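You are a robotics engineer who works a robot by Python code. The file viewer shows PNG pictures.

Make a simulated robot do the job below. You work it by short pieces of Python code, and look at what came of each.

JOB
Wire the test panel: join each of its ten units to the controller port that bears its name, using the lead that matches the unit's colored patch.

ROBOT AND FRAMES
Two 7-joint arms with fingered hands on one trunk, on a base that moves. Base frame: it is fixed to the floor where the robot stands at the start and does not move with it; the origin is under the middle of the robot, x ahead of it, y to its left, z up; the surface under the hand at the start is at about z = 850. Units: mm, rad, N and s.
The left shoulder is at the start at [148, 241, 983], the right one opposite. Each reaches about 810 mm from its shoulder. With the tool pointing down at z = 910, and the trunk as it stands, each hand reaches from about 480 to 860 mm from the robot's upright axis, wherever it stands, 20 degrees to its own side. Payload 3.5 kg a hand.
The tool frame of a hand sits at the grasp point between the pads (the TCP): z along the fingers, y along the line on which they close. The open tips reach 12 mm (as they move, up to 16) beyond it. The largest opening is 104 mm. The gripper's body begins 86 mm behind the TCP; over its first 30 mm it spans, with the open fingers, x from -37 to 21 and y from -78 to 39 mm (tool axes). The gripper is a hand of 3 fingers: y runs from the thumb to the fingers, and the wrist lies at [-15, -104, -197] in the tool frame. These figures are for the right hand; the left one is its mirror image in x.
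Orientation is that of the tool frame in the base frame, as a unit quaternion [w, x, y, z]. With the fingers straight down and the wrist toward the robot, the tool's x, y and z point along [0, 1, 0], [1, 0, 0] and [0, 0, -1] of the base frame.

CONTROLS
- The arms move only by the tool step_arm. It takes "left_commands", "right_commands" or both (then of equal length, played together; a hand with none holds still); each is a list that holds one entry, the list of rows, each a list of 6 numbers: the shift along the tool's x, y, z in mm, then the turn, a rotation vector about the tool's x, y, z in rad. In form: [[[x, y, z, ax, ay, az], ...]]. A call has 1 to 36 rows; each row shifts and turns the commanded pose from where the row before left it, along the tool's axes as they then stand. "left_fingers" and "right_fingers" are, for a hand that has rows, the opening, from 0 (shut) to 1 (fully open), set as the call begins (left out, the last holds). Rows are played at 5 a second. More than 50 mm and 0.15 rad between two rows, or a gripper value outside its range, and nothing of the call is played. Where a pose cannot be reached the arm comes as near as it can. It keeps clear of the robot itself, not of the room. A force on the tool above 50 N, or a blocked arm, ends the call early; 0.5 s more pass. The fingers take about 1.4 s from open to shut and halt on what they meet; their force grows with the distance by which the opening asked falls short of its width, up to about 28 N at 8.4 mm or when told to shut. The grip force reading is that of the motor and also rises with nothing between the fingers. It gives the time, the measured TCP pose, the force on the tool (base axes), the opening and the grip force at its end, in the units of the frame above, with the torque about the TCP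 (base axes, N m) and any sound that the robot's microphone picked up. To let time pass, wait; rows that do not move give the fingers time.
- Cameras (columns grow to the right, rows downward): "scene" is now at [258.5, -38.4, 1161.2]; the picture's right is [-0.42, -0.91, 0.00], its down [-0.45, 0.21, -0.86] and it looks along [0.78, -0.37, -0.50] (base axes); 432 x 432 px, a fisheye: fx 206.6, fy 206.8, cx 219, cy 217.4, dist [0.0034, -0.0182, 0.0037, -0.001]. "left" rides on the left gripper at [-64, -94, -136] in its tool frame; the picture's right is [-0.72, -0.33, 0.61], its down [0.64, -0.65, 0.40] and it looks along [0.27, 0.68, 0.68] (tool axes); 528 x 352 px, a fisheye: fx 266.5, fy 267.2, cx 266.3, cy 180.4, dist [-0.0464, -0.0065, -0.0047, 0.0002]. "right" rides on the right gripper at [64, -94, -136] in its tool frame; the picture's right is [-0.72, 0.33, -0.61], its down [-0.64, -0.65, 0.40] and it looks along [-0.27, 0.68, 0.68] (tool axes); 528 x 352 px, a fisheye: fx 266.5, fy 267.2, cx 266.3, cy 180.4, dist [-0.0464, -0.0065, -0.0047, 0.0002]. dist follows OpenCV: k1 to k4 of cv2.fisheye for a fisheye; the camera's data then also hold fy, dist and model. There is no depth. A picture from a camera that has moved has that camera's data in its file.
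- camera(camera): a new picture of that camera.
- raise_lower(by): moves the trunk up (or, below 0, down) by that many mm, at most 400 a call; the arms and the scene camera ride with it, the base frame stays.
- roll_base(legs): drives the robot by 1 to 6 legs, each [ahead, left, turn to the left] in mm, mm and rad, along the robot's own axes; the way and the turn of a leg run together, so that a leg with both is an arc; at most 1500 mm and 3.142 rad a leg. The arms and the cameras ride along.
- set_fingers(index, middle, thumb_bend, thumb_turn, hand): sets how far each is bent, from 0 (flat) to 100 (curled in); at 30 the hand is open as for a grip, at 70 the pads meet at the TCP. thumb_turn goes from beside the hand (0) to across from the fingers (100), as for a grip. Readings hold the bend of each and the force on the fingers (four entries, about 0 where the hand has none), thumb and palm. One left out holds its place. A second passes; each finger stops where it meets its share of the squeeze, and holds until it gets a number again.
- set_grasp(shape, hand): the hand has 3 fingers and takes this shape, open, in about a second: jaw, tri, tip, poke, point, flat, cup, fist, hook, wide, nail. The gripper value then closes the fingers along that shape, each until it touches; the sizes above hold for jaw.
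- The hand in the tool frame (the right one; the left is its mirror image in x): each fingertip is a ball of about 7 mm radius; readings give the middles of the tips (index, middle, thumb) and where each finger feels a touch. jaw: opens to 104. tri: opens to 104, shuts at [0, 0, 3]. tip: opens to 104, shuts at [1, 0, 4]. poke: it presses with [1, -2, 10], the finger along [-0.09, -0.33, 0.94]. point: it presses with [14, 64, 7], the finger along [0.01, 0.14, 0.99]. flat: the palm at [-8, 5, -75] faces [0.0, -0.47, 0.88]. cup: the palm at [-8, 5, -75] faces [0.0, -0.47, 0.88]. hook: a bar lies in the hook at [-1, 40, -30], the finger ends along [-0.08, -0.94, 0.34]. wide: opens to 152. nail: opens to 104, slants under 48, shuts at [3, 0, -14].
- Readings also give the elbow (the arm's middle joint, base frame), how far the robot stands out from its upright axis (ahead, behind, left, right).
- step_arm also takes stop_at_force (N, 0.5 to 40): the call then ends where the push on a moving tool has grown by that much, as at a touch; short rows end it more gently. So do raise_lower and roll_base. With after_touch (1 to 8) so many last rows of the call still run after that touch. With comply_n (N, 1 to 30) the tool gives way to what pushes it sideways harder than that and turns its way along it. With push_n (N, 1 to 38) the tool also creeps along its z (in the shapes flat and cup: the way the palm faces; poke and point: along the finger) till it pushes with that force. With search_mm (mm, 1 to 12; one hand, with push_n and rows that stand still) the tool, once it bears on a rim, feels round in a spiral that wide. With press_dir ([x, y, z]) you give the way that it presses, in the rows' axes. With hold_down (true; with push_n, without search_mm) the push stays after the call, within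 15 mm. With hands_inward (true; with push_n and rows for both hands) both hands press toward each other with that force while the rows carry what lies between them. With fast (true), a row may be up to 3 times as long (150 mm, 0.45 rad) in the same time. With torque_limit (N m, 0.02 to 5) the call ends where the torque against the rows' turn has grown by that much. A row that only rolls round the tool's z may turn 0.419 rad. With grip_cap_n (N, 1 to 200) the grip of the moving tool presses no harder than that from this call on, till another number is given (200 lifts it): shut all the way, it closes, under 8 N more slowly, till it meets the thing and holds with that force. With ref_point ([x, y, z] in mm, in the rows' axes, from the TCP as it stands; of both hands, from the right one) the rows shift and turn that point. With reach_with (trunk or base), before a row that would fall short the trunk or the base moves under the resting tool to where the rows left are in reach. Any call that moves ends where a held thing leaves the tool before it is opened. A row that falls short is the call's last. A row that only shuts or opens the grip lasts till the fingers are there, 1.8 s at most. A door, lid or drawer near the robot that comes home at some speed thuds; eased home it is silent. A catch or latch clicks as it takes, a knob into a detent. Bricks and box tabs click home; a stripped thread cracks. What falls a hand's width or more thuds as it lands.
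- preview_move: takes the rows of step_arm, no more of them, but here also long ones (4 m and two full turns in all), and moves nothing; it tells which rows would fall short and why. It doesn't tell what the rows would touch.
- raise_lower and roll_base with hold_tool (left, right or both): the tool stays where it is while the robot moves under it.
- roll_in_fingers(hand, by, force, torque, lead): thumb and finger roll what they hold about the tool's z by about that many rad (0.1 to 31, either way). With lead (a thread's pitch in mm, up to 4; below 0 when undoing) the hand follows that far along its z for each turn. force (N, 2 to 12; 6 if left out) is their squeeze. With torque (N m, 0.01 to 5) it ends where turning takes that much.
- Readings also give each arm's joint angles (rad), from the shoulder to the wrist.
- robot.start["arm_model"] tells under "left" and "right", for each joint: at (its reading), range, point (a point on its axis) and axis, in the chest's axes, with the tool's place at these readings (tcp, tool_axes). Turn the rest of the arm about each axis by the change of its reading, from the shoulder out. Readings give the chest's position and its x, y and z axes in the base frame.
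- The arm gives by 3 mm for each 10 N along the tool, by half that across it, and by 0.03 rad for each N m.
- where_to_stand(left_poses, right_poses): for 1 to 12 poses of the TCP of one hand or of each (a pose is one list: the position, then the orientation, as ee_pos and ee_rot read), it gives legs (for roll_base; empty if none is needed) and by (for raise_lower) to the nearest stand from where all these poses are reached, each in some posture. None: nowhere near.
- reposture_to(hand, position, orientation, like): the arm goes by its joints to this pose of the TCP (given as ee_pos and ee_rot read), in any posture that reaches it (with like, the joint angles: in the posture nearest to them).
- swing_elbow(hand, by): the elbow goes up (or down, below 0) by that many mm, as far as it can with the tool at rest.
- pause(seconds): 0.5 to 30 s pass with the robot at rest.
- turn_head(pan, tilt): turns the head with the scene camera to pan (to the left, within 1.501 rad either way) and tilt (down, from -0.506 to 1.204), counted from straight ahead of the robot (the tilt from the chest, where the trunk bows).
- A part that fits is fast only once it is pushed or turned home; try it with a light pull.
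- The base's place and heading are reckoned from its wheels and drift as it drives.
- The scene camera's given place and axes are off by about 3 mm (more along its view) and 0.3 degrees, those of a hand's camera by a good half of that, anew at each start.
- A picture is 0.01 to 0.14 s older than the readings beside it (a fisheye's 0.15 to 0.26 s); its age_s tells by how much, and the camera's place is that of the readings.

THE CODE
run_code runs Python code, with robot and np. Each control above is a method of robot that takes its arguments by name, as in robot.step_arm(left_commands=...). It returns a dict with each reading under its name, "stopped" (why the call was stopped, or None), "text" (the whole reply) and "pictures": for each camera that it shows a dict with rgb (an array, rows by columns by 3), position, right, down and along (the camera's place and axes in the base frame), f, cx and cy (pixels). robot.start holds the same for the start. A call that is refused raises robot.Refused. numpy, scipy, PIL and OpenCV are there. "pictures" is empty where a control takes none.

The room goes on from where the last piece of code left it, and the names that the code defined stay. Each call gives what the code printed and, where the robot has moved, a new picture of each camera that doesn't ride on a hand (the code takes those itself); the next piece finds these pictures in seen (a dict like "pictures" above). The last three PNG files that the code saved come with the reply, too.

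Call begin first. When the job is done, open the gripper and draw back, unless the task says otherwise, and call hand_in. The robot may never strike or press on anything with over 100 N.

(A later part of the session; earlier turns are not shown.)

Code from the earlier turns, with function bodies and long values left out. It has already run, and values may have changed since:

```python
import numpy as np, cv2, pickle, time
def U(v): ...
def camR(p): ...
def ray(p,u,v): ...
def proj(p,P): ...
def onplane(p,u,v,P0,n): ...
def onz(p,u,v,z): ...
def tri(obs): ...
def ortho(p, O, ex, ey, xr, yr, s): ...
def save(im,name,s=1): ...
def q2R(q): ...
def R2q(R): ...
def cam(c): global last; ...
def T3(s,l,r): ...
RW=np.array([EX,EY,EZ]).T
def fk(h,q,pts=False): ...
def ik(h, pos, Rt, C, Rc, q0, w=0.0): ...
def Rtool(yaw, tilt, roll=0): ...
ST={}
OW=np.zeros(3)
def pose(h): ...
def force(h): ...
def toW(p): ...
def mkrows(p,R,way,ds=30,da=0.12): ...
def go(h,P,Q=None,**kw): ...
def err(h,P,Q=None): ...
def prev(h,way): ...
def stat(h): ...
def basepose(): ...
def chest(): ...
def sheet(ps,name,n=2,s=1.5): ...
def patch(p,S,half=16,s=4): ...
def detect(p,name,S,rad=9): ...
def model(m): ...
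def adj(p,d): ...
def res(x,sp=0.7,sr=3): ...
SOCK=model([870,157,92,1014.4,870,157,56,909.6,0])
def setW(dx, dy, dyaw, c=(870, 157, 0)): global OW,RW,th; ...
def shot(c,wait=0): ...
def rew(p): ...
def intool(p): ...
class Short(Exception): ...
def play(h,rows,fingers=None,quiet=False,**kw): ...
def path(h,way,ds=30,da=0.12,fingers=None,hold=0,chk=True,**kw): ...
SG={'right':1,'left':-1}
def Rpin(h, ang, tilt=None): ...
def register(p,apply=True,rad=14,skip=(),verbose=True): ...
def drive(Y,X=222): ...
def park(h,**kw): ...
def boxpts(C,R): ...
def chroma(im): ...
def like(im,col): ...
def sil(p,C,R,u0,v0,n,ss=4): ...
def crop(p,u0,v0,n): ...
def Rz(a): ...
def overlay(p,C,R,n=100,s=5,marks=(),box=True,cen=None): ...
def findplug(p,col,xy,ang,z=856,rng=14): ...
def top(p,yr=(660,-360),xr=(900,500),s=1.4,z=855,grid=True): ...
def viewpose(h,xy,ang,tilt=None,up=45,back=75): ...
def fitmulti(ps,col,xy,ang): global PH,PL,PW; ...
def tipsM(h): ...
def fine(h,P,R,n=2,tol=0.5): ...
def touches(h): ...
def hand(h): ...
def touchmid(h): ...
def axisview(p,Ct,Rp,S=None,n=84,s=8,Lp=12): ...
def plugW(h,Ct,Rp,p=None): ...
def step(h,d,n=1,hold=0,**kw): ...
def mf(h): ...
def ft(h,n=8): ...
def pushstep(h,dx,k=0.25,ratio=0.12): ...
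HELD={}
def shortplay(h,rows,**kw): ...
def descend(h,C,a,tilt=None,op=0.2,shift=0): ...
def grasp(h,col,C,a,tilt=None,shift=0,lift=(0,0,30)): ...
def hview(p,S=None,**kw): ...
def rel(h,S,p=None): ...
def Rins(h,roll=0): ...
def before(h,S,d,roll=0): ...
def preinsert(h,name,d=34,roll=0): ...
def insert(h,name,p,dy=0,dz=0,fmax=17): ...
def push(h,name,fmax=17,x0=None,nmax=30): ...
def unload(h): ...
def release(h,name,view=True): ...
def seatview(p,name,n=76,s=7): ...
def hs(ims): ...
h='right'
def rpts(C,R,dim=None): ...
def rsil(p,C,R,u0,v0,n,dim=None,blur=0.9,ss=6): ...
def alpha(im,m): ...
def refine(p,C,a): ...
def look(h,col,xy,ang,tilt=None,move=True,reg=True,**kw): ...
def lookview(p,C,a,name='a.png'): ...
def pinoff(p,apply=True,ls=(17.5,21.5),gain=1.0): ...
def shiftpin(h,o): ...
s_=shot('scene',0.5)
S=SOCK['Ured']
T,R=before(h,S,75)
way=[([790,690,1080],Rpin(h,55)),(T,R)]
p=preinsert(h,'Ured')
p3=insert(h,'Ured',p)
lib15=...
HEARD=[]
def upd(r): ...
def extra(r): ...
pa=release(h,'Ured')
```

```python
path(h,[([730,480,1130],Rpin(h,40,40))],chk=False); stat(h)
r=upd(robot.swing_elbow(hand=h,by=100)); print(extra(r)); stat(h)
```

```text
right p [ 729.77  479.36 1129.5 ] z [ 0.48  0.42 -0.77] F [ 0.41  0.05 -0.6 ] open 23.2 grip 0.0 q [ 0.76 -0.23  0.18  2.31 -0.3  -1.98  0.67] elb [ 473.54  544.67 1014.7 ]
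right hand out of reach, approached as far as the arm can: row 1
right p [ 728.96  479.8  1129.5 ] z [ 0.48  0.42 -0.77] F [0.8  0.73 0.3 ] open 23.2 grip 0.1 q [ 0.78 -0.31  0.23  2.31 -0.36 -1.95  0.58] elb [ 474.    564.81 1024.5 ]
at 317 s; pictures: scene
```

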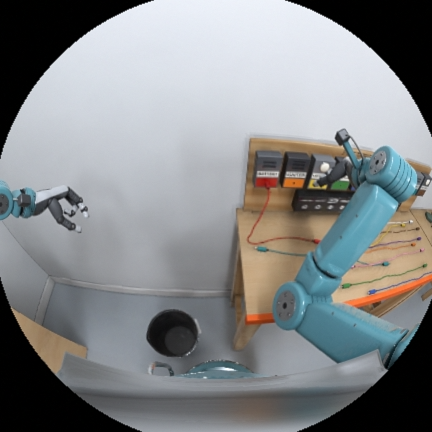

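```python
lib16=r'''
QOUT=np.array([0.8,0.9,-0.8,2.0,0.8,-1.0,1.0])
def jpath(h,q1):
    C,Rc=chest(); q0=np.array(ST[h+'_joint angles']); P=[]
    for t in np.linspace(0,1,12):
        a,b=fk(h,q0+(q1-q0)*t); P.append(Rc@a+C)
    return np.array(P)
def repost(h,P,R,like=QOUT,maxX=790,minz=960):
    C,Rc=chest(); q,e,m=ik(h,P,R,C,Rc,np.array(like),w=1.0); Pp=jpath(h,q)
    print('repost',q,'err %.1f'%e,'Xmax %.0f zmin %.0f'%(Pp[:,0].max(),Pp[:,2].min()))
    assert e<3 and Pp[:,0].max()<maxX and Pp[:,2].min()>minz
    r=upd(robot.reposture_to(hand=h,position=[float(v) for v in RW@np.array(P,float)+OW],orientation=R2q(RW@R),like=[float(v) for v in q]))
    if r['stopped']: raise Short(r['stopped'])
def park(h):
    bx,by,_=basepose(); p,R=pose(h); T=np.array([bx+440,by-SG[h]*330,1090.])
    if p[0]>765 or p[2]<1040: go(h,[min(p[0],760),p[1],max(p[2],1050)],R,chk=False)
    repost(h,T,Rtool(0,SG[h]*25))
'''
exec(lib16)
park(h); stat(h)
drive(230)
s_=shot('scene',0.5); save(top(s_),'t.png'); save(seatview(pa,'Ured'),'b.png')
```

```text
repost [ 0.63  1.53 -0.39  2.11  1.58 -0.95  0.69] err 0.0 Xmax 768 zmin 1090
right p [ 658.66  398.12 1089.5 ] z [ 0.    0.42 -0.91] F [ 0.67 -0.07  1.5 ] open 23.2 grip 0.0 q [ 0.59  1.52 -0.35  2.1   1.58 -0.95  0.69] elb [ 302.44  182.04 1223.1 ]
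base [219.14 227.91  -0.02]
at 324 s; pictures: scene, t.png, b.png
```

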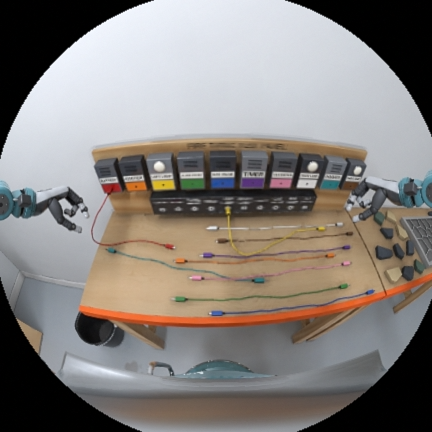

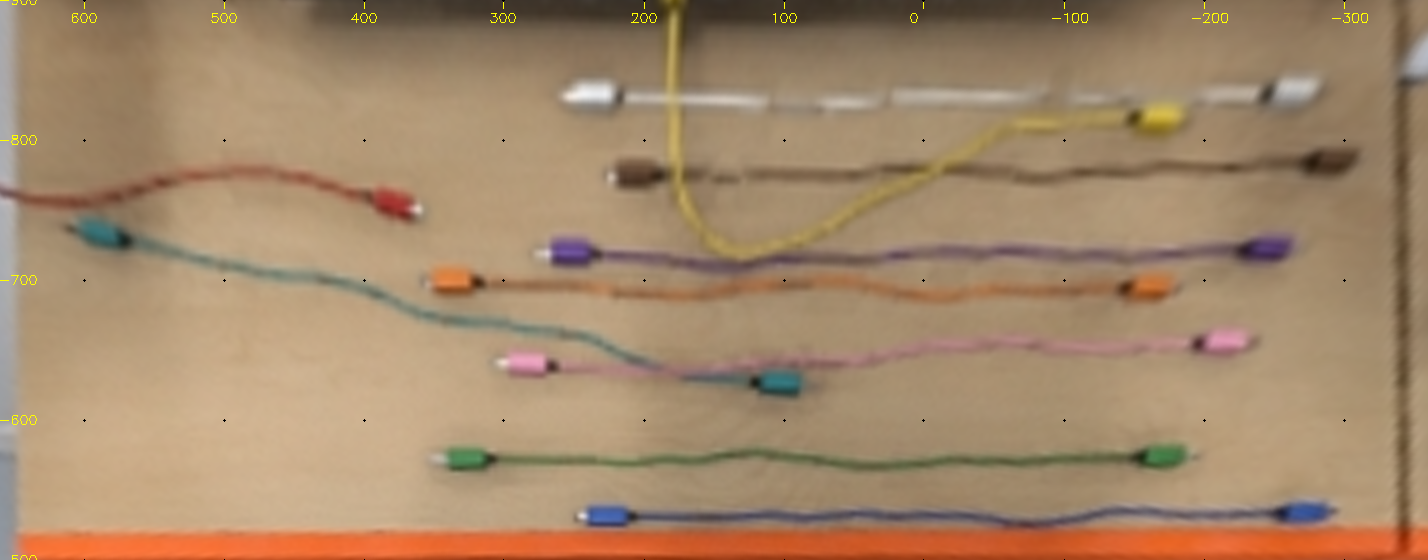

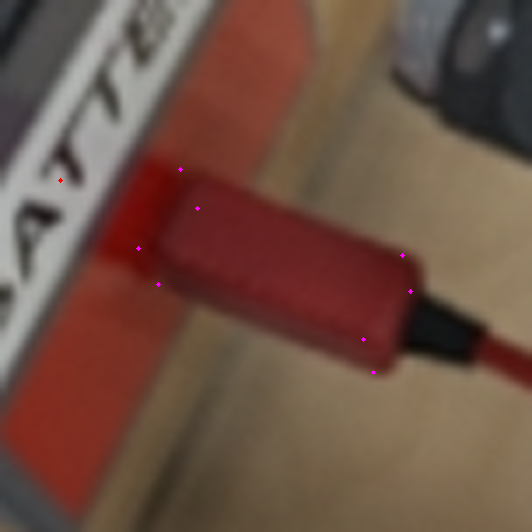

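```python
drive(140)
h='left'; play(h,[[0]*6]*2,fingers=0.2)
P,R=viewpose(h,(755,378),-105); way=[(P+[-10,0,100],R)]; print(prev(h,way+[(P,R)]))
path(h,way)
p,C,a=look(h,'red',(755,378),-105); stat(h); lookview(p,C,a)
```

```text
base [223.45 142.06  -0.02]  
every row is in reach
left fingertips at the last pose, as now bent (base frame): [[894.0, 127.0, 899.0], [904.0, 173.0, 928.0], [870.0, 146.0, 899.0]]
register n=6 [-1.8   0.16  0.1   2.12] rms 0.11
red [751.89 377.3  855.8 ] ang -107.3 q 0.65 [24.89 11.3 ] cost 80
left p [776.2  449.44 899.5 ] z [-0.19 -0.68 -0.71] F [ 0.81 -0.45 -0.8 ] open 18.2 grip 0.1 q [ 0.79  0.88 -0.71  1.06  2.03 -1.02 -0.34] elb [ 443.77  598.48 1087.5 ]
at 331 s; pictures: scene, a.png
```

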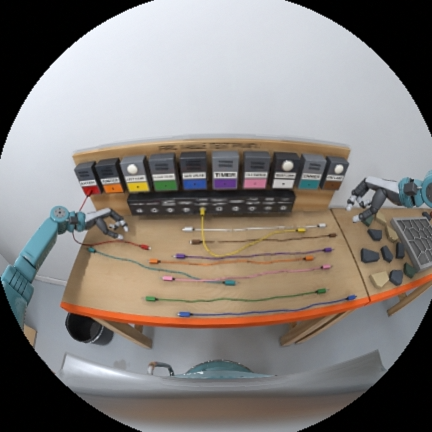

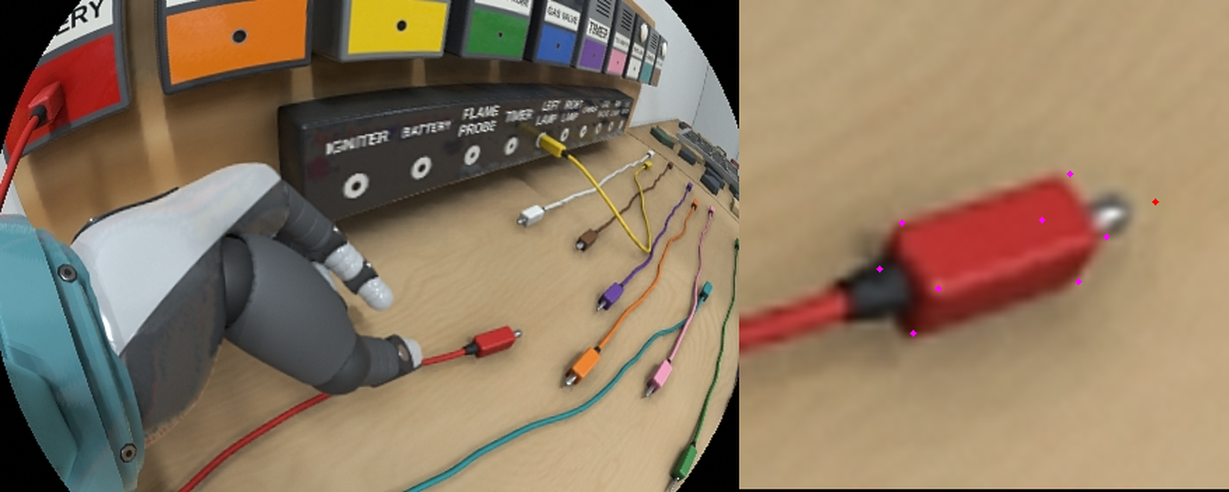

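```python
dz=descend(h,C,a)
assert abs(dz)<2
p1=grasp(h,'red',C,a); pinoff(p1)
S=SOCK['Pred']; T,R=before(h,S,75)
way=[([770,370,925],Rpin(h,-60)),(T,R)]
path(h,way,ds=12,da=0.08); stat(h)
p=preinsert(h,'Pred'); hand(h); stat(h)
save(hs([p['rgb'],hview(p1,n=70,s=5),hview(p,S,n=70,s=5)]),'a.png',1.4)
```

```text
down: M-want [-2.51 -0.73 -0.41] F [ 0.33 -0.31  0.2 ] touch [None, None, [5.1, -20.8, 12.1]] stopped
open 6.7 grip 12.7 tips [-1.3, 9.5, 3.9] [-1.5, -10.2, 2.8] touch [[-1.5, 5.7, 3.4], None, [-1.1, -5.4, 3.6]] ff [12.9, 0.0, 0.0, 0.0, 12.9, 0.0] F [-0.25 -0.2  -0.2 ]
open 6.7 grip 12.5 tips [-1.3, 9.5, 3.9] [-1.5, -10.2, 2.8] touch [[-1.5, 5.8, 3.5], None, [-1.4, -5.7, 3.5]] ff [12.9, 0.0, 0.1, 0.0, 12.9, 0.0] F [ 0.07 -1.04 -0.3 ]
Ct [ 2.05 -0.03  5.55] touchmid [-1.27 -0.03  3.47]
pin offset 1.02 width 4.6
left p [792.62 355.78 914.8 ] z [ 0.71 -0.   -0.7 ] F [-0.24 -0.51  0.2 ] open 6.7 grip 12.5 q [ 0.51  0.19 -0.62  1.72 -0.58 -1.74  2.28] elb [429.29 418.19 969.3 ]
register n=3 [ 0.09  0.02 -0.32  0.26] rms 0.01
register n=5 [1.56 0.04 0.67 2.34] rms 0.10
rel cam [-34.05   0.1    1.71] arm [-35.86   1.48   1.07]
open 6.2 grip 12.7 tips [-1.3, 9.5, 3.9] [-1.7, -12.0, 3.2] touch [[-1.1, 5.9, 4.4], None, [-1.4, -5.2, 2.8]] ff [12.3, 0.0, 0.0, 0.0, 12.4, 0.0] F [-0.06 -0.13  0.6 ]
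left p [831.65 355.39 916.6 ] z [ 0.71 -0.   -0.7 ] F [-0.06 -0.13  0.6 ] open 6.2 grip 12.7 q [ 0.62  0.15 -0.61  1.54 -0.55 -1.66  2.29] elb [462.03 407.48 985.2 ]
at 354 s; pictures: scene, a.png
```

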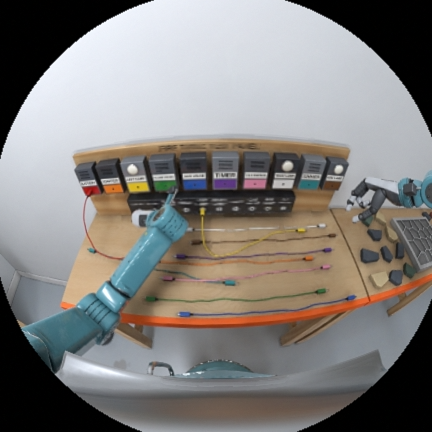

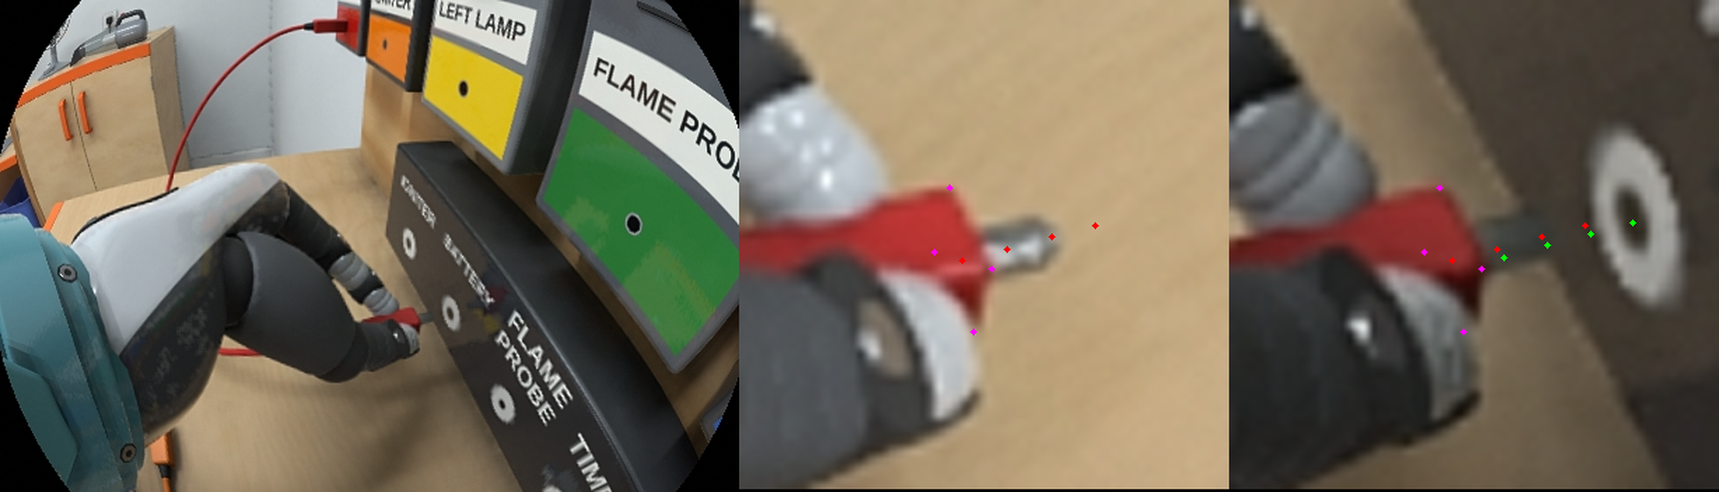

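```python
p3=insert(h,'Pred',p); hand(h)
save(hview(p3,S,n=70,s=7),'b.png')
```

```text
touch [-21.81  -1.65  -1.03] [-1.03  1.22  0.32]
  !! heard: snap 368.9
-21.7:2 -19.9:3 -19.4:4 -18.6:6 -16.7:7 -16.1:9 -15.7:10 -15.9:11 -15.9:11 -14.1:8 -12.5:8 -12.3:10 -12.0:12 -12.0:12 -11.7:15 -11.8:18 -11.9:16 -11.9:16 -11.9:16
end [-11.88  -1.49  -0.14] [-15.7    0.83   1.76] touchmid [-0.8   0.25  3.2 ]
open 5.4 grip 27.5 tips [-1.3, 9.5, 3.9] [-0.3, -9.5, 3.6] touch [[-0.7, 5.5, 4.0], None, [-0.9, -5.4, 2.6]] ff [29.5, 0.0, 0.0, 0.0, 29.1, 0.0] F [-16.06   0.48   1.1 ]
at 378 s; pictures: scene, b.png
```

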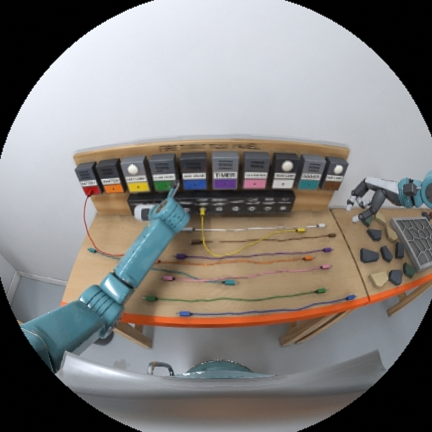

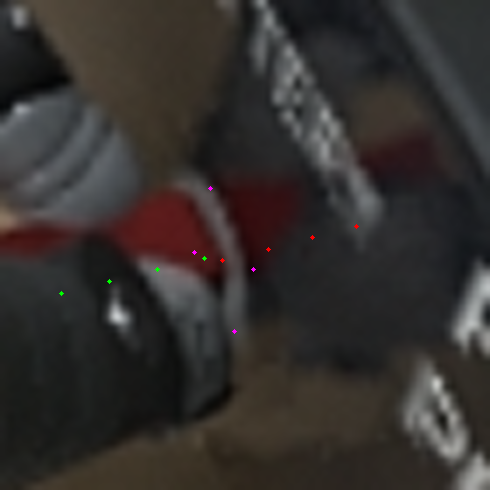

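```python
pa=release(h,'Pred')
go(h,[770,400,1050],Rpin(h,-10,38)); park(h)
s_=shot('scene',0.5); save(top(s_),'t.png'); save(hs([pa['rgb'],seatview(pa,'Pred',n=70,s=5)]),'b.png',1.4)
```

```text
register n=2 [-1.01 -0.8   0.21 -3.35] rms 0.03
repost [-0.04  1.38  0.37  2.13  1.51 -1.1   0.68] err 0.0 Xmax 761 zmin 984
at 392 s; pictures: scene, t.png, b.png
```

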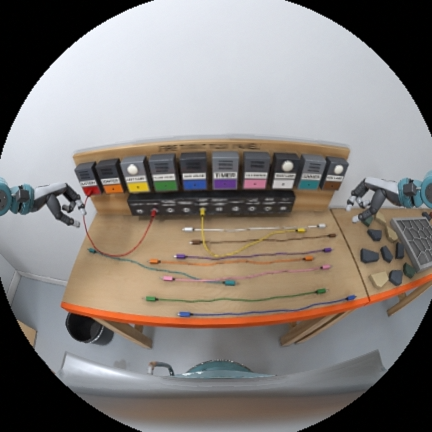

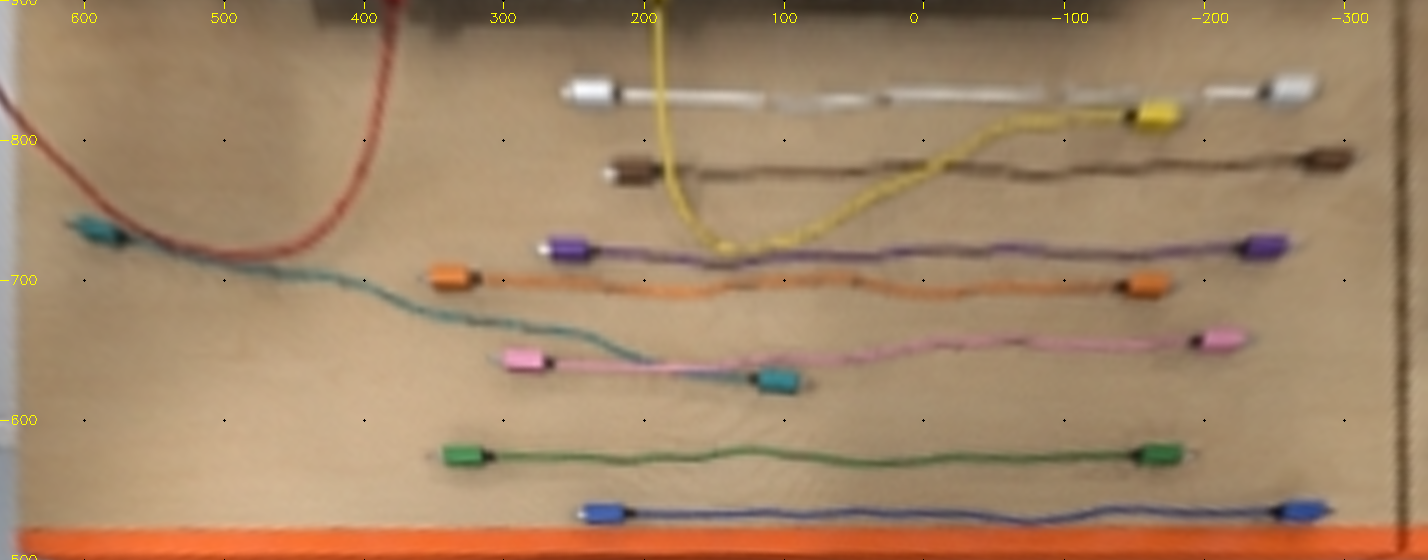

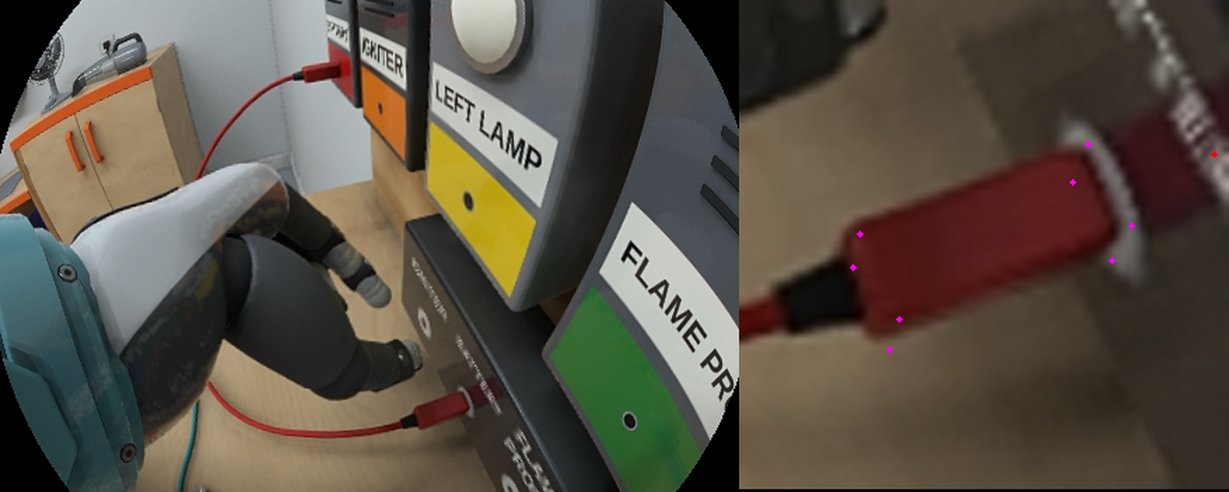

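```python
lib17=r'''
def approach(h,col,xy,ang,**kw):
    P,R=viewpose(h,xy,ang,**kw); Pu=np.array([min(P[0],790),P[1],P[2]+110])
    t=prev(h,[(Pu,R),(P,R)]).split('\n')[0]
    if 'every row' not in t: print(t); raise Short('preview')
    go(h,Pu,R,fingers=0.2)
    p,C,a=look(h,col,xy,ang,**kw); stat(h); lookview(p,C,a)
    return p,C,a
def preview3(p1,p,S): save(hs([p['rgb'],hview(p1,n=70,s=5),hview(p,S,n=70,s=5)]),'a.png',1.3)
'''
exec(lib17)
drive(600); h='right'
p,C,a=approach(h,'orange',(699,337),90)
```

```text
base [221.26 605.2   -0.03]  
register n=7 [-0.51  3.26  0.7  -0.32] rms 0.07
orange [698.24 338.16 855.8 ] ang 91.1 q 0.72 [25.   11.49] cost 76
right p [696.67 258.11 899.6 ] z [-0.01  0.7  -0.71] F [-0.45 -0.81  0.5 ] open 21.8 grip 0.1 q [ 0.29  1.1  -0.42  1.54  1.94 -0.7  -0.06] elb [ 320.89   95.52 1094.6 ]
at 399 s; pictures: scene, a.png
```

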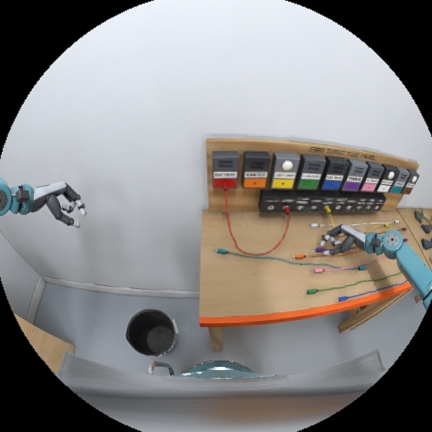

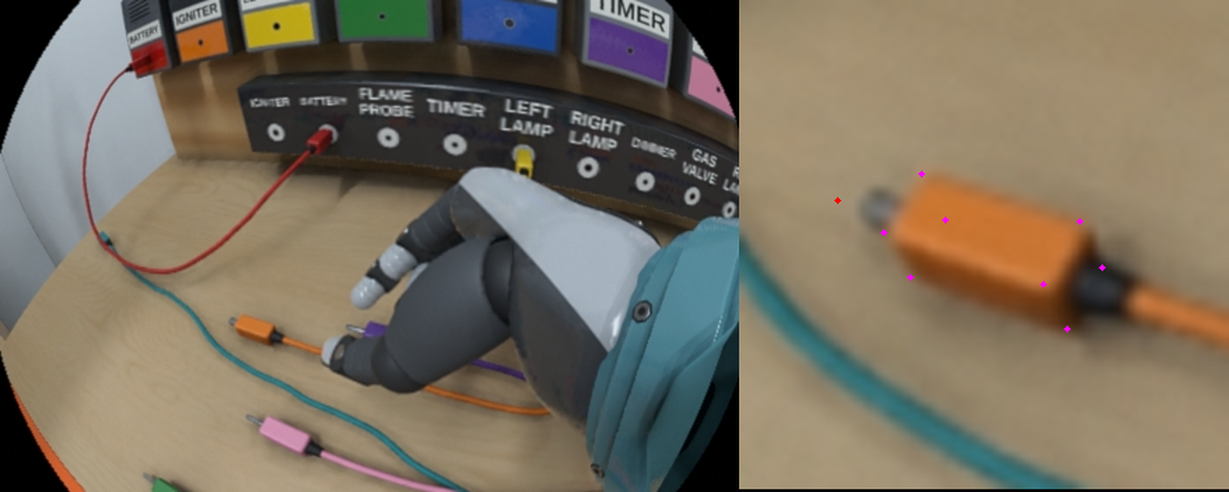

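```python
dz=descend(h,C,a,op=0.18)
assert abs(dz)<2
p1=grasp(h,'orange',C,a); pinoff(p1)
S=SOCK['Porange']; T,R=before(h,S,62)
way=[([695,370,940],Rpin(h,85)),([710,450,960],Rpin(h,60)),([770,420,945],Rpin(h,10)),(T,R)]
path(h,way,ds=15,da=0.08,stop_at_force=4); stat(h)
p=preinsert(h,'Porange'); hand(h); stat(h)
preview3(p1,p,S)
```

```text
down: M-want [-1.66 -0.63  0.13] F [0.52 0.62 2.2 ] touch [None, None, [-4.7, -18.8, 12.2]] stopped
open 8.1 grip 12.4 tips [2.2, 10.1, 4.0] [1.3, -12.6, 2.8] touch [[1.8, 6.4, 4.0], None, [1.1, -7.0, 3.5]] ff [11.1, 0.0, 0.0, 0.0, 11.9, 0.0] F [-0.2  -0.61  1.  ]
open 6.9 grip 13.0 tips [2.2, 10.1, 4.0] [1.4, -11.7, 2.5] touch [[2.5, 5.9, 4.4], None, [1.5, -5.9, 2.9]] ff [11.5, 0.0, 0.1, 0.1, 11.5, 0.0] F [ 0.42 -1.12  0.9 ]
Ct [-2.05 -0.15  5.55] touchmid [ 1.8  -0.15  3.48]
pin offset -0.17 width 4.7
right p [803.93 408.12 914.8 ] z [ 0.7   0.   -0.71] F [ 0.13 -0.91 -0.9 ] open 8.6 grip 13.2 q [ 0.56  0.02 -0.58  1.56 -0.68 -1.65  2.22] elb [427.59 366.13 971.9 ]
register n=6 [0.05 0.04 0.5  0.82] rms 0.15
register n=6 [-0.31  0.32  0.01 -0.76] rms 0.13
rel cam [-34.29  -0.54  -0.49] arm [-33.44  -1.26  -1.69]
open 8.6 grip 12.6 tips [1.4, 9.0, 4.2] [1.1, -11.9, 2.8] touch [[0.7, 4.7, 3.5], None, [0.2, -7.3, 2.1]] ff [12.2, 0.1, 0.1, 0.1, 12.1, 0.0] F [ 0.26 -0.12 -0.4 ]
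right p [834.11 407.73 913.2 ] z [ 0.7   0.   -0.71] F [ 0.26 -0.12 -0.4 ] open 8.6 grip 12.6 q [ 0.64  0.   -0.57  1.42 -0.65 -1.59  2.25] elb [446.08 371.09 986.6 ]
at 426 s; pictures: scene, a.png
```

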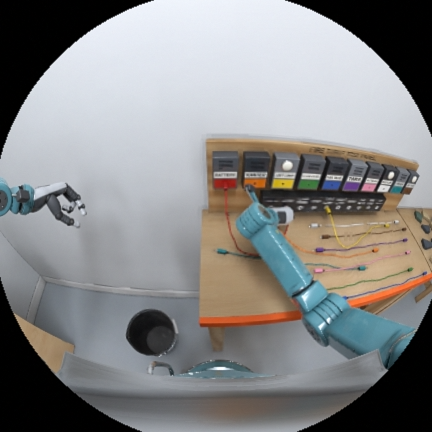

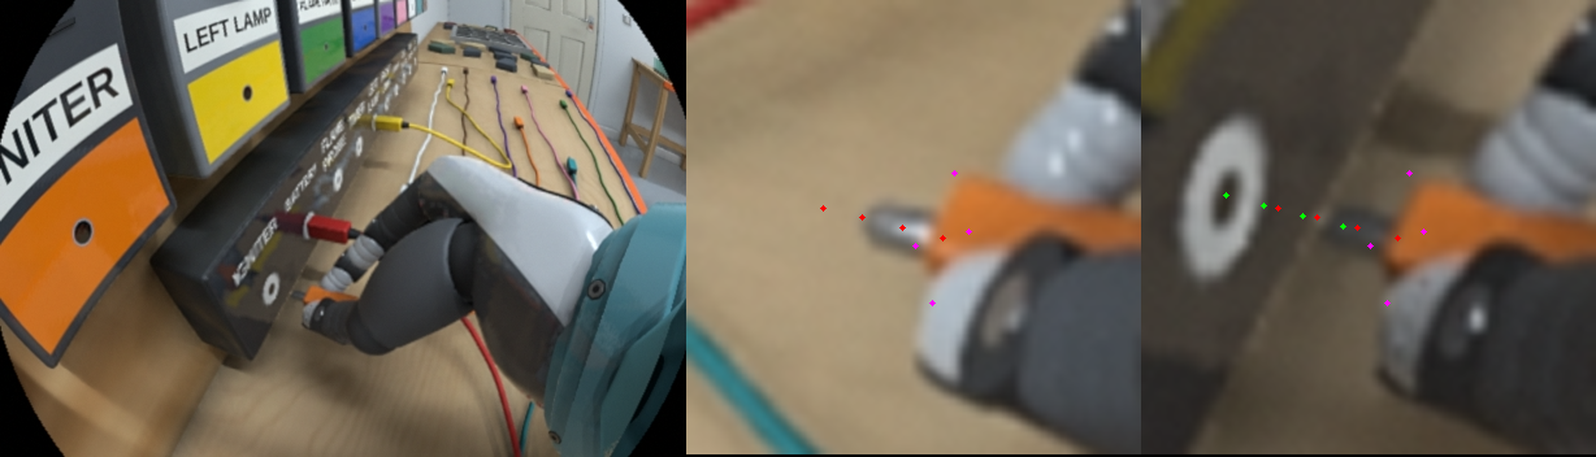

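```python
lib18=r'''
def edgepos(p,ls=(8.5,11)):
    h=p['cam']; H=HELD[h]; q=intool(p); Ct,Rp=H['Ct'],H['Rp']
    v=U(Ct+Rp[:,0]*20-q['position']); n=U(np.cross(v,Rp[:,0])); n*=np.sign(n[1])*-1
    im=ortho(q,Ct,Rp[:,0],n,ls,(-12,2),10).astype(float).mean(1); t=-12+np.arange(len(im))/10
    f=chroma(im)*600 if H['col']!='white' else np.c_[chroma(im)*300,im.mean(1)]
    fg=f[(t>-3)&(t<-1)].mean(0); bg=f[t<-10].mean(0); a=((f-bg)@(fg-bg))/((fg-bg)@(fg-bg))
    k=np.where((a<0.5)&(t<-2))[0].max(); return t[k]
def track(p1,p):
    d=edgepos(p)-edgepos(p1); print('in-hand shift %.2f'%d)
    if abs(d)<2.5: shiftpin(p['cam'],d)
'''
exec(lib18)
track(p1,p)
p3=insert(h,'Porange',p); hand(h)
save(hview(p3,S,n=70,s=6),'b.png')
```

```text
in-hand shift 0.40
no touch [-19.68   0.78   0.69] [-2.38  0.16 -0.18]
  !! heard: snap 439.5
-16.8:4 -16.3:5 -16.7:5 -16.4:6 -15.3:9 -14.7:10 -14.1:10 -13.6:12 -11.8:9 -11.3:10 -11.0:13 -10.7:15 -10.6:15 -10.6:16 -9.6:16 -8.4:17 -8.3:16
end [-8.3   0.83 -0.52] [-16.22   0.27   2.7 ] touchmid [ 0.25 -0.8   2.8 ]
open 5.7 grip 27.9 tips [1.4, 9.0, 4.2] [-0.5, -10.0, 1.5] touch [[1.3, 5.8, 3.4], None, [-0.1, -6.4, 2.4]] ff [27.8, 0.1, 0.0, 0.1, 27.9, 0.1] F [-15.38   0.05   2.3 ]
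at 448 s; pictures: scene, b.png
```

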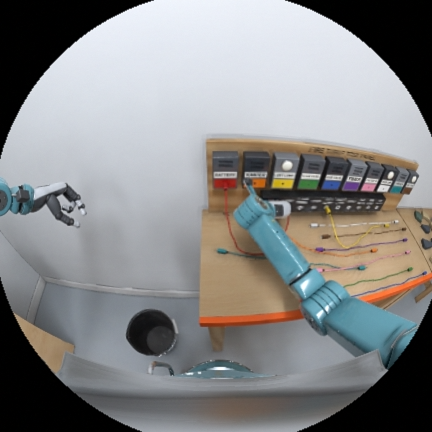

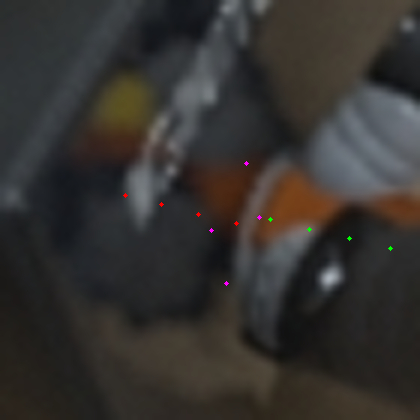

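```python
lib19=r'''
def push(h,name,fmax=17,x0=None,nmax=34):
    S=SOCK[name]; log=[]; hi=0; n0=len(HEARD); after=0
    for i in range(nmax):
        F=mf(h); f=-F[0]
        pushstep(h,1.3 if f<9 else (0.8 if f<fmax-2 else 0.25)); F=mf(h); e=rel(h,S); log.append('%.1f:%.0f'%(e[0],-F[0]))
        if len(HEARD)==n0 and -F[0]>7.5 and e[0]<-22.3 and x0 is not None and e[0]-x0<1.2: print('BLOCKED at the mouth?'); break
        if np.hypot(F[1],F[2])>7: print('SIDE FORCE'); break
        if len(HEARD)>n0:
            after+=1
            if after>=3 and -F[0]>13.8: hi+=2
        elif -F[0]>fmax-1.5: hi+=0.6
        if hi>=4 or -F[0]>fmax+2: break
    print(' '.join(log)); print('end',rel(h,S),mf(h),'touchmid',touchmid(h))
    upd(robot.pause(seconds=1.0))
    global SNAP; SNAP=len(HEARD)>n0
    return shot(h)
def finish(h,name,drv=None):
    pa=release(h,name); S=SOCK[name]
    go(h,[770,S[1]-SG[h]*45,max(1060,S[2]+90)],Rpin(h,SG[h]*10,38),stop_at_force=4 if name[0]=='P' else 4); park(h)
    if drv is not None: drive(drv)
    s_=shot('scene',0.5); save(top(s_),'t.png'); save(hs([pa['rgb'],seatview(pa,name,n=70,s=5)]),'b.png',1.2)
    return s_
'''
exec(lib19)
s_=finish(h,'Porange',drv=250)
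```

```text
register n=5 [ 0.4   0.29 -0.82  0.09] rms 0.14
repost [ 0.68  1.5  -0.44  2.1   1.57 -0.96  0.69] err 0.0 Xmax 778 zmin 1028
base [223.4  243.87  -0.02]
at 470 s; pictures: scene, t.png, b.png
```

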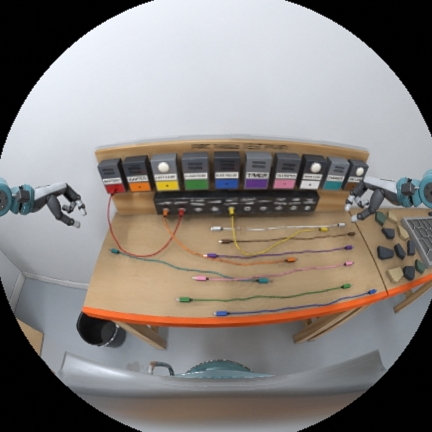

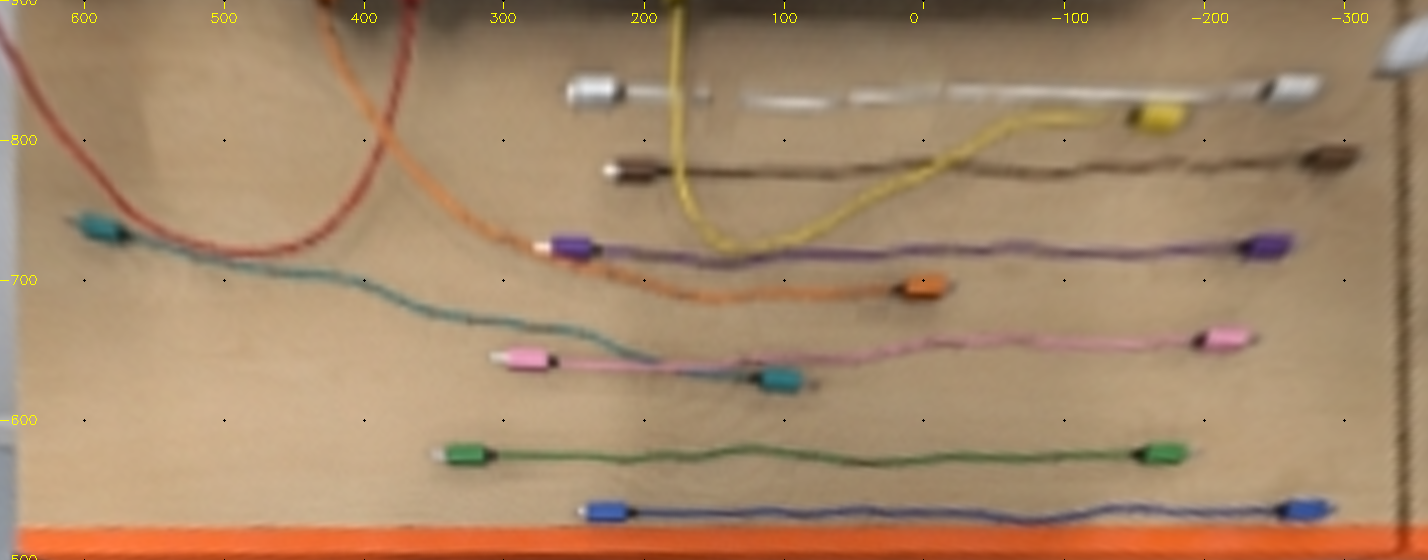

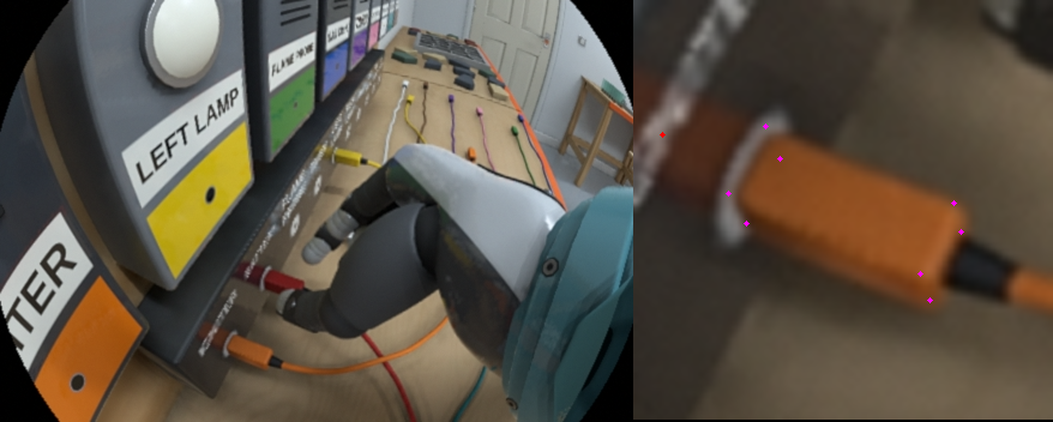

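```python
drive(150); h='left'
p,C,a=approach(h,'orange',(695,0),-90)
```

```text
base [220.68 144.93  -0.03]  
register n=8 [ 1.03 -0.83  0.59  0.07] rms 0.10
orange [689.26   3.57 855.8 ] ang -89.5 q 0.83 [25.21 11.54] cost 85
left p [693.62  75.96 901.2 ] z [-0.   -0.71 -0.7 ] F [0.19 0.07 0.1 ] open 21.0 grip 0.1 q [ 0.56  0.32 -0.91  1.83  0.3  -0.9   1.35] elb [430.17 451.   978.9 ]
at 477 s; pictures: scene, a.png
```

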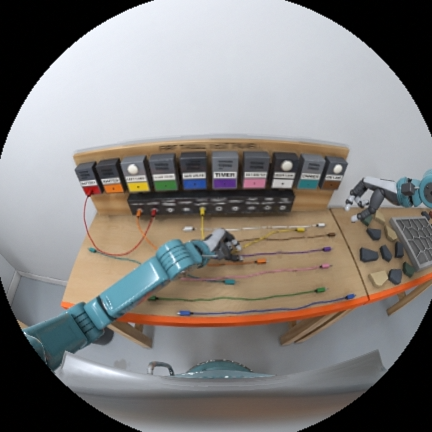

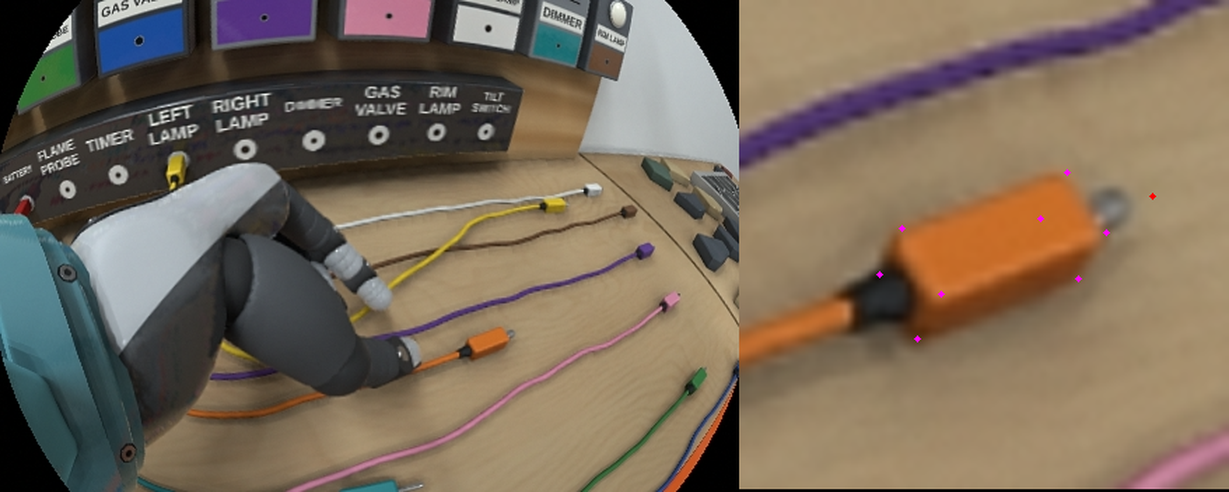

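```python
lib20=r'''
def pick(h,col,C,a,op=0.18,shift=-1.5,lift=(0,0,30),tilt=None):
    dz=descend(h,C,a,op=op,shift=shift,tilt=tilt)
    if abs(dz)>2: raise Short('dz %.1f'%dz)
    p1=grasp(h,col,C,a,shift=shift,lift=lift,tilt=tilt)
    if h not in HELD: raise Short('nothing held')
    pinoff(p1); return p1
def carry(h,name,way,p1,d=62,roll=0):
    S=SOCK[name]; T,R=before(h,S,d,roll); way=way+[(T,R)]
    p,R0=pose(h); t=robot.preview_move(**{h+'_commands':[mkrows(p,R0,way,45,0.2)[:36]]})['text'].split('\n')[0]
    if 'every row' not in t: print(t)
    path(h,way,ds=18,da=0.09,stop_at_force=4)
    p=preinsert(h,name,roll=roll); hand(h); stat(h); track(p1,p); preview3(p1,p,S); return p
'''
exec(lib20)
p1=pick(h,'orange',C,a,lift=(0,8,30))
p=carry(h,'Uorange',[([695,90,990],Rpin(h,-90)),([720,270,1060],Rpin(h,-55)),([770,440,1045],Rpin(h,-10))],p1)
```

```text
down: M-want [ 1.94 -2.82 -0.09] F [-0.28  0.75  1.9 ] touch [None, None, [4.8, -17.9, 11.8]] stopped
open 8.7 grip 12.4 tips [-1.7, 9.9, 4.2] [-1.4, -11.0, 2.3] touch [[-2.2, 5.7, 3.6], None, [-1.4, -7.1, 3.8]] ff [11.9, 0.1, 0.0, 0.0, 13.0, 0.0] F [-0.35  0.08  0.7 ]
open 8.8 grip 12.3 tips [-1.7, 9.9, 4.2] [-2.0, -11.3, 3.7] touch [[-2.0, 6.3, 3.9], None, [-1.7, -6.2, 2.7]] ff [12.3, 0.0, 0.0, 0.0, 12.4, 0.0] F [-0.44  0.05 -0.2 ]
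Ct [0.99 0.25 6.61] touchmid [-1.68  0.25  3.42]
pin offset -1.61 width 4.5
register n=2 [ 0.03 -0.    0.75  0.09] rms 0.04
register n=2 [-0.33  0.95  0.35 -0.87] rms 0.02
rel cam [-33.43   0.09   0.95] arm [-35.11   0.83   0.01]
open 8.6 grip 12.7 tips [-1.7, 9.9, 4.2] [-3.0, -11.5, 2.4] touch [[-1.7, 5.1, 3.8], None, [-2.2, -5.6, 3.2]] ff [10.9, 0.0, 0.0, 0.0, 10.7, 0.0] F [0.6  0.12 0.2 ]
left p [ 830.92  478.21 1018.9 ] z [ 0.71  0.01 -0.71] F [0.6  0.12 0.2 ] open 8.6 grip 12.7 q [ 0.7   0.45 -0.43  1.79 -0.27 -1.76  2.07] elb [ 464.    496.53 1021.7 ]
in-hand shift -0.70
at 517 s; pictures: scene, a.png
```

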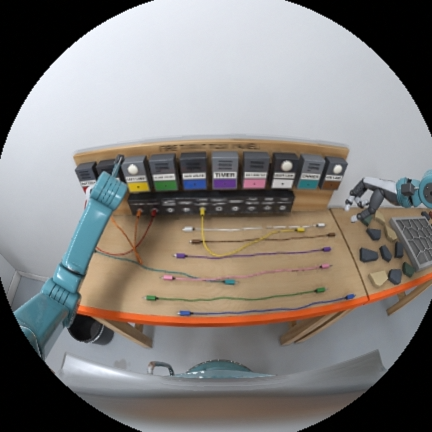

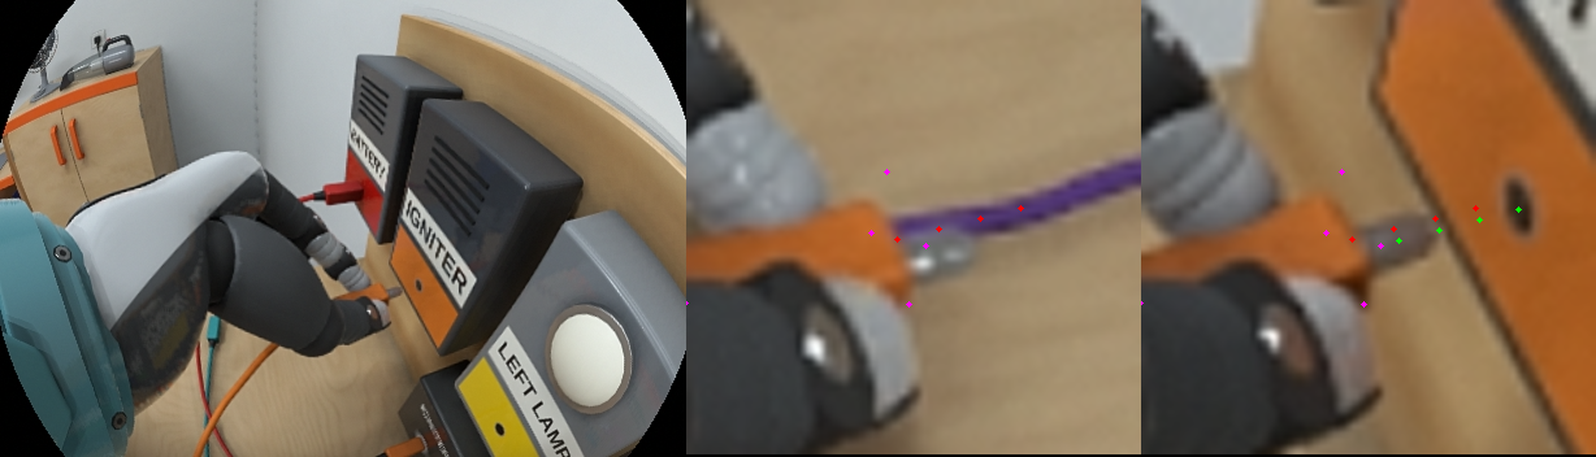

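```python
S=SOCK['Uorange']
HELD[h]['Ct']=HELD[h]['Ct']-2.0*HELD[h]['Rp'][:,0]
pinoff(p,ls=(16.5,19.5)); pinoff(p,ls=(16.5,19.5)); print(edgepos(p),HELD[h]['Ct'],rel(h,S,p))
save(hview(p,S,n=70,s=7),'b.png')
```

```text
pin offset 1.16 width 4.3
pin offset 0.01 width 4.4
-6.4 [1.97 1.2  4.76] [-35.42  -0.3    0.68]
at 517 s; pictures: b.png
```

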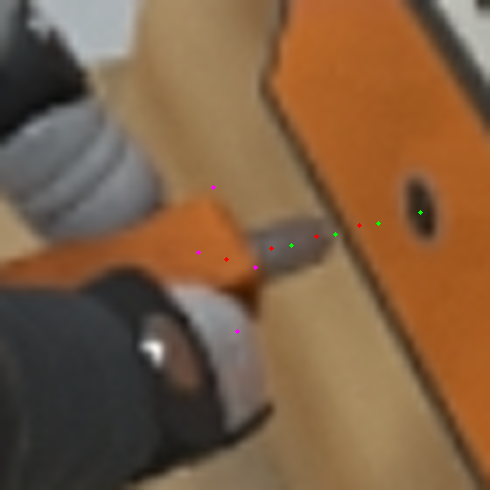

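```python
p3=insert(h,'Uorange',p,dy=0.4,dz=-0.2); hand(h)
if SNAP: s_=finish(h,'Uorange',drv=480)
else: save(hview(p3,S,n=70,s=6),'b.png')
```

```text
touch [-20.88  -0.47  -1.25] [-0.79 -0.24 -0.85]
  !! heard: snap 531.8
-20.6:2 -20.0:5 -19.4:6 -19.0:7 -17.7:9 -17.2:9 -15.2:10 -14.8:12 -14.8:12 -12.4:8 -11.1:10 -10.9:12 -10.9:12 -10.7:15 -10.7:16
end [-10.69   0.77   0.84] [-15.65  -0.82   0.37] touchmid [-0.85 -0.05  3.05]
open 7.2 grip 27.7 tips [-1.0, 9.9, 3.3] [-1.4, -10.5, 3.1] touch [[-1.5, 6.1, 2.3], None, [-1.4, -6.3, 3.2]] ff [27.6, 0.1, 0.0, 0.1, 28.1, 0.0] F [-15.63  -1.     0.7 ]
register: too few 0
repost [-0.07  1.36  0.4   2.13  1.5  -1.11  0.67] err 0.0 Xmax 759 zmin 1052
base [224.32 481.56  -0.03]
at 556 s; pictures: scene, t.png, b.png
```

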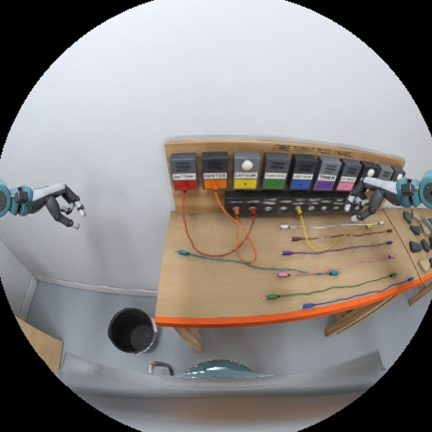

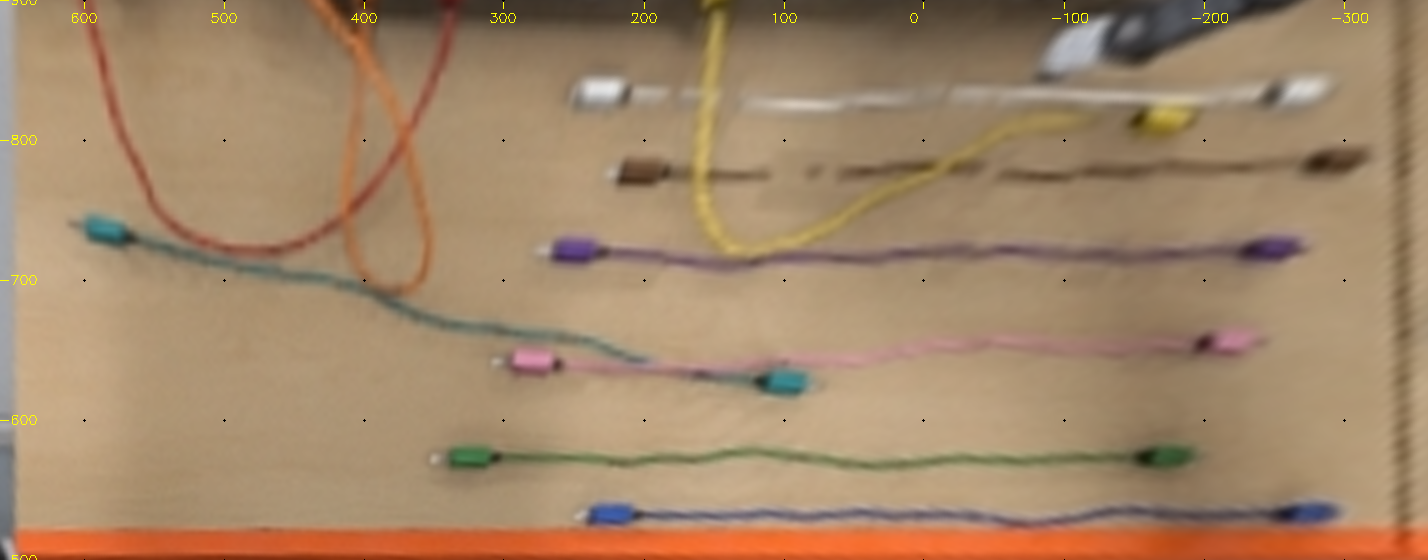

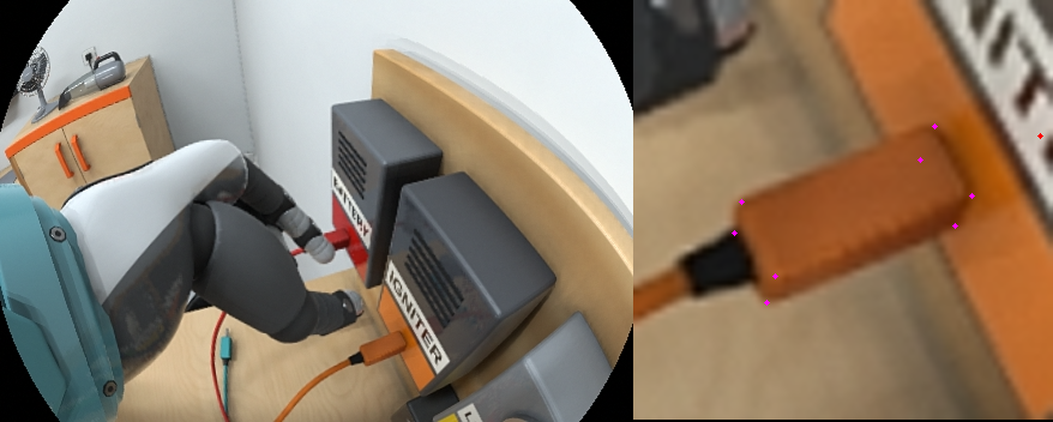

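```python
h='right'
p,C,a=approach(h,'purple',(720,253),90,up=62,back=75)
```

```text
register n=7 [-2.39  0.02 -0.43 -3.29] rms 0.07
purple [717.83 254.07 855.8 ] ang 87.5 q 0.68 [26.08 11.19] cost 67
right p [725.56 177.66 914.8 ] z [-0.    0.71 -0.71] F [ 0.08 -0.5   0.3 ] open 21.0 grip 0.0 q [ 0.41  1.   -0.46  1.58  1.72 -0.72  0.15] elb [ 346.06   -9.33 1078.7 ]
at 560 s; pictures: scene, a.png
```

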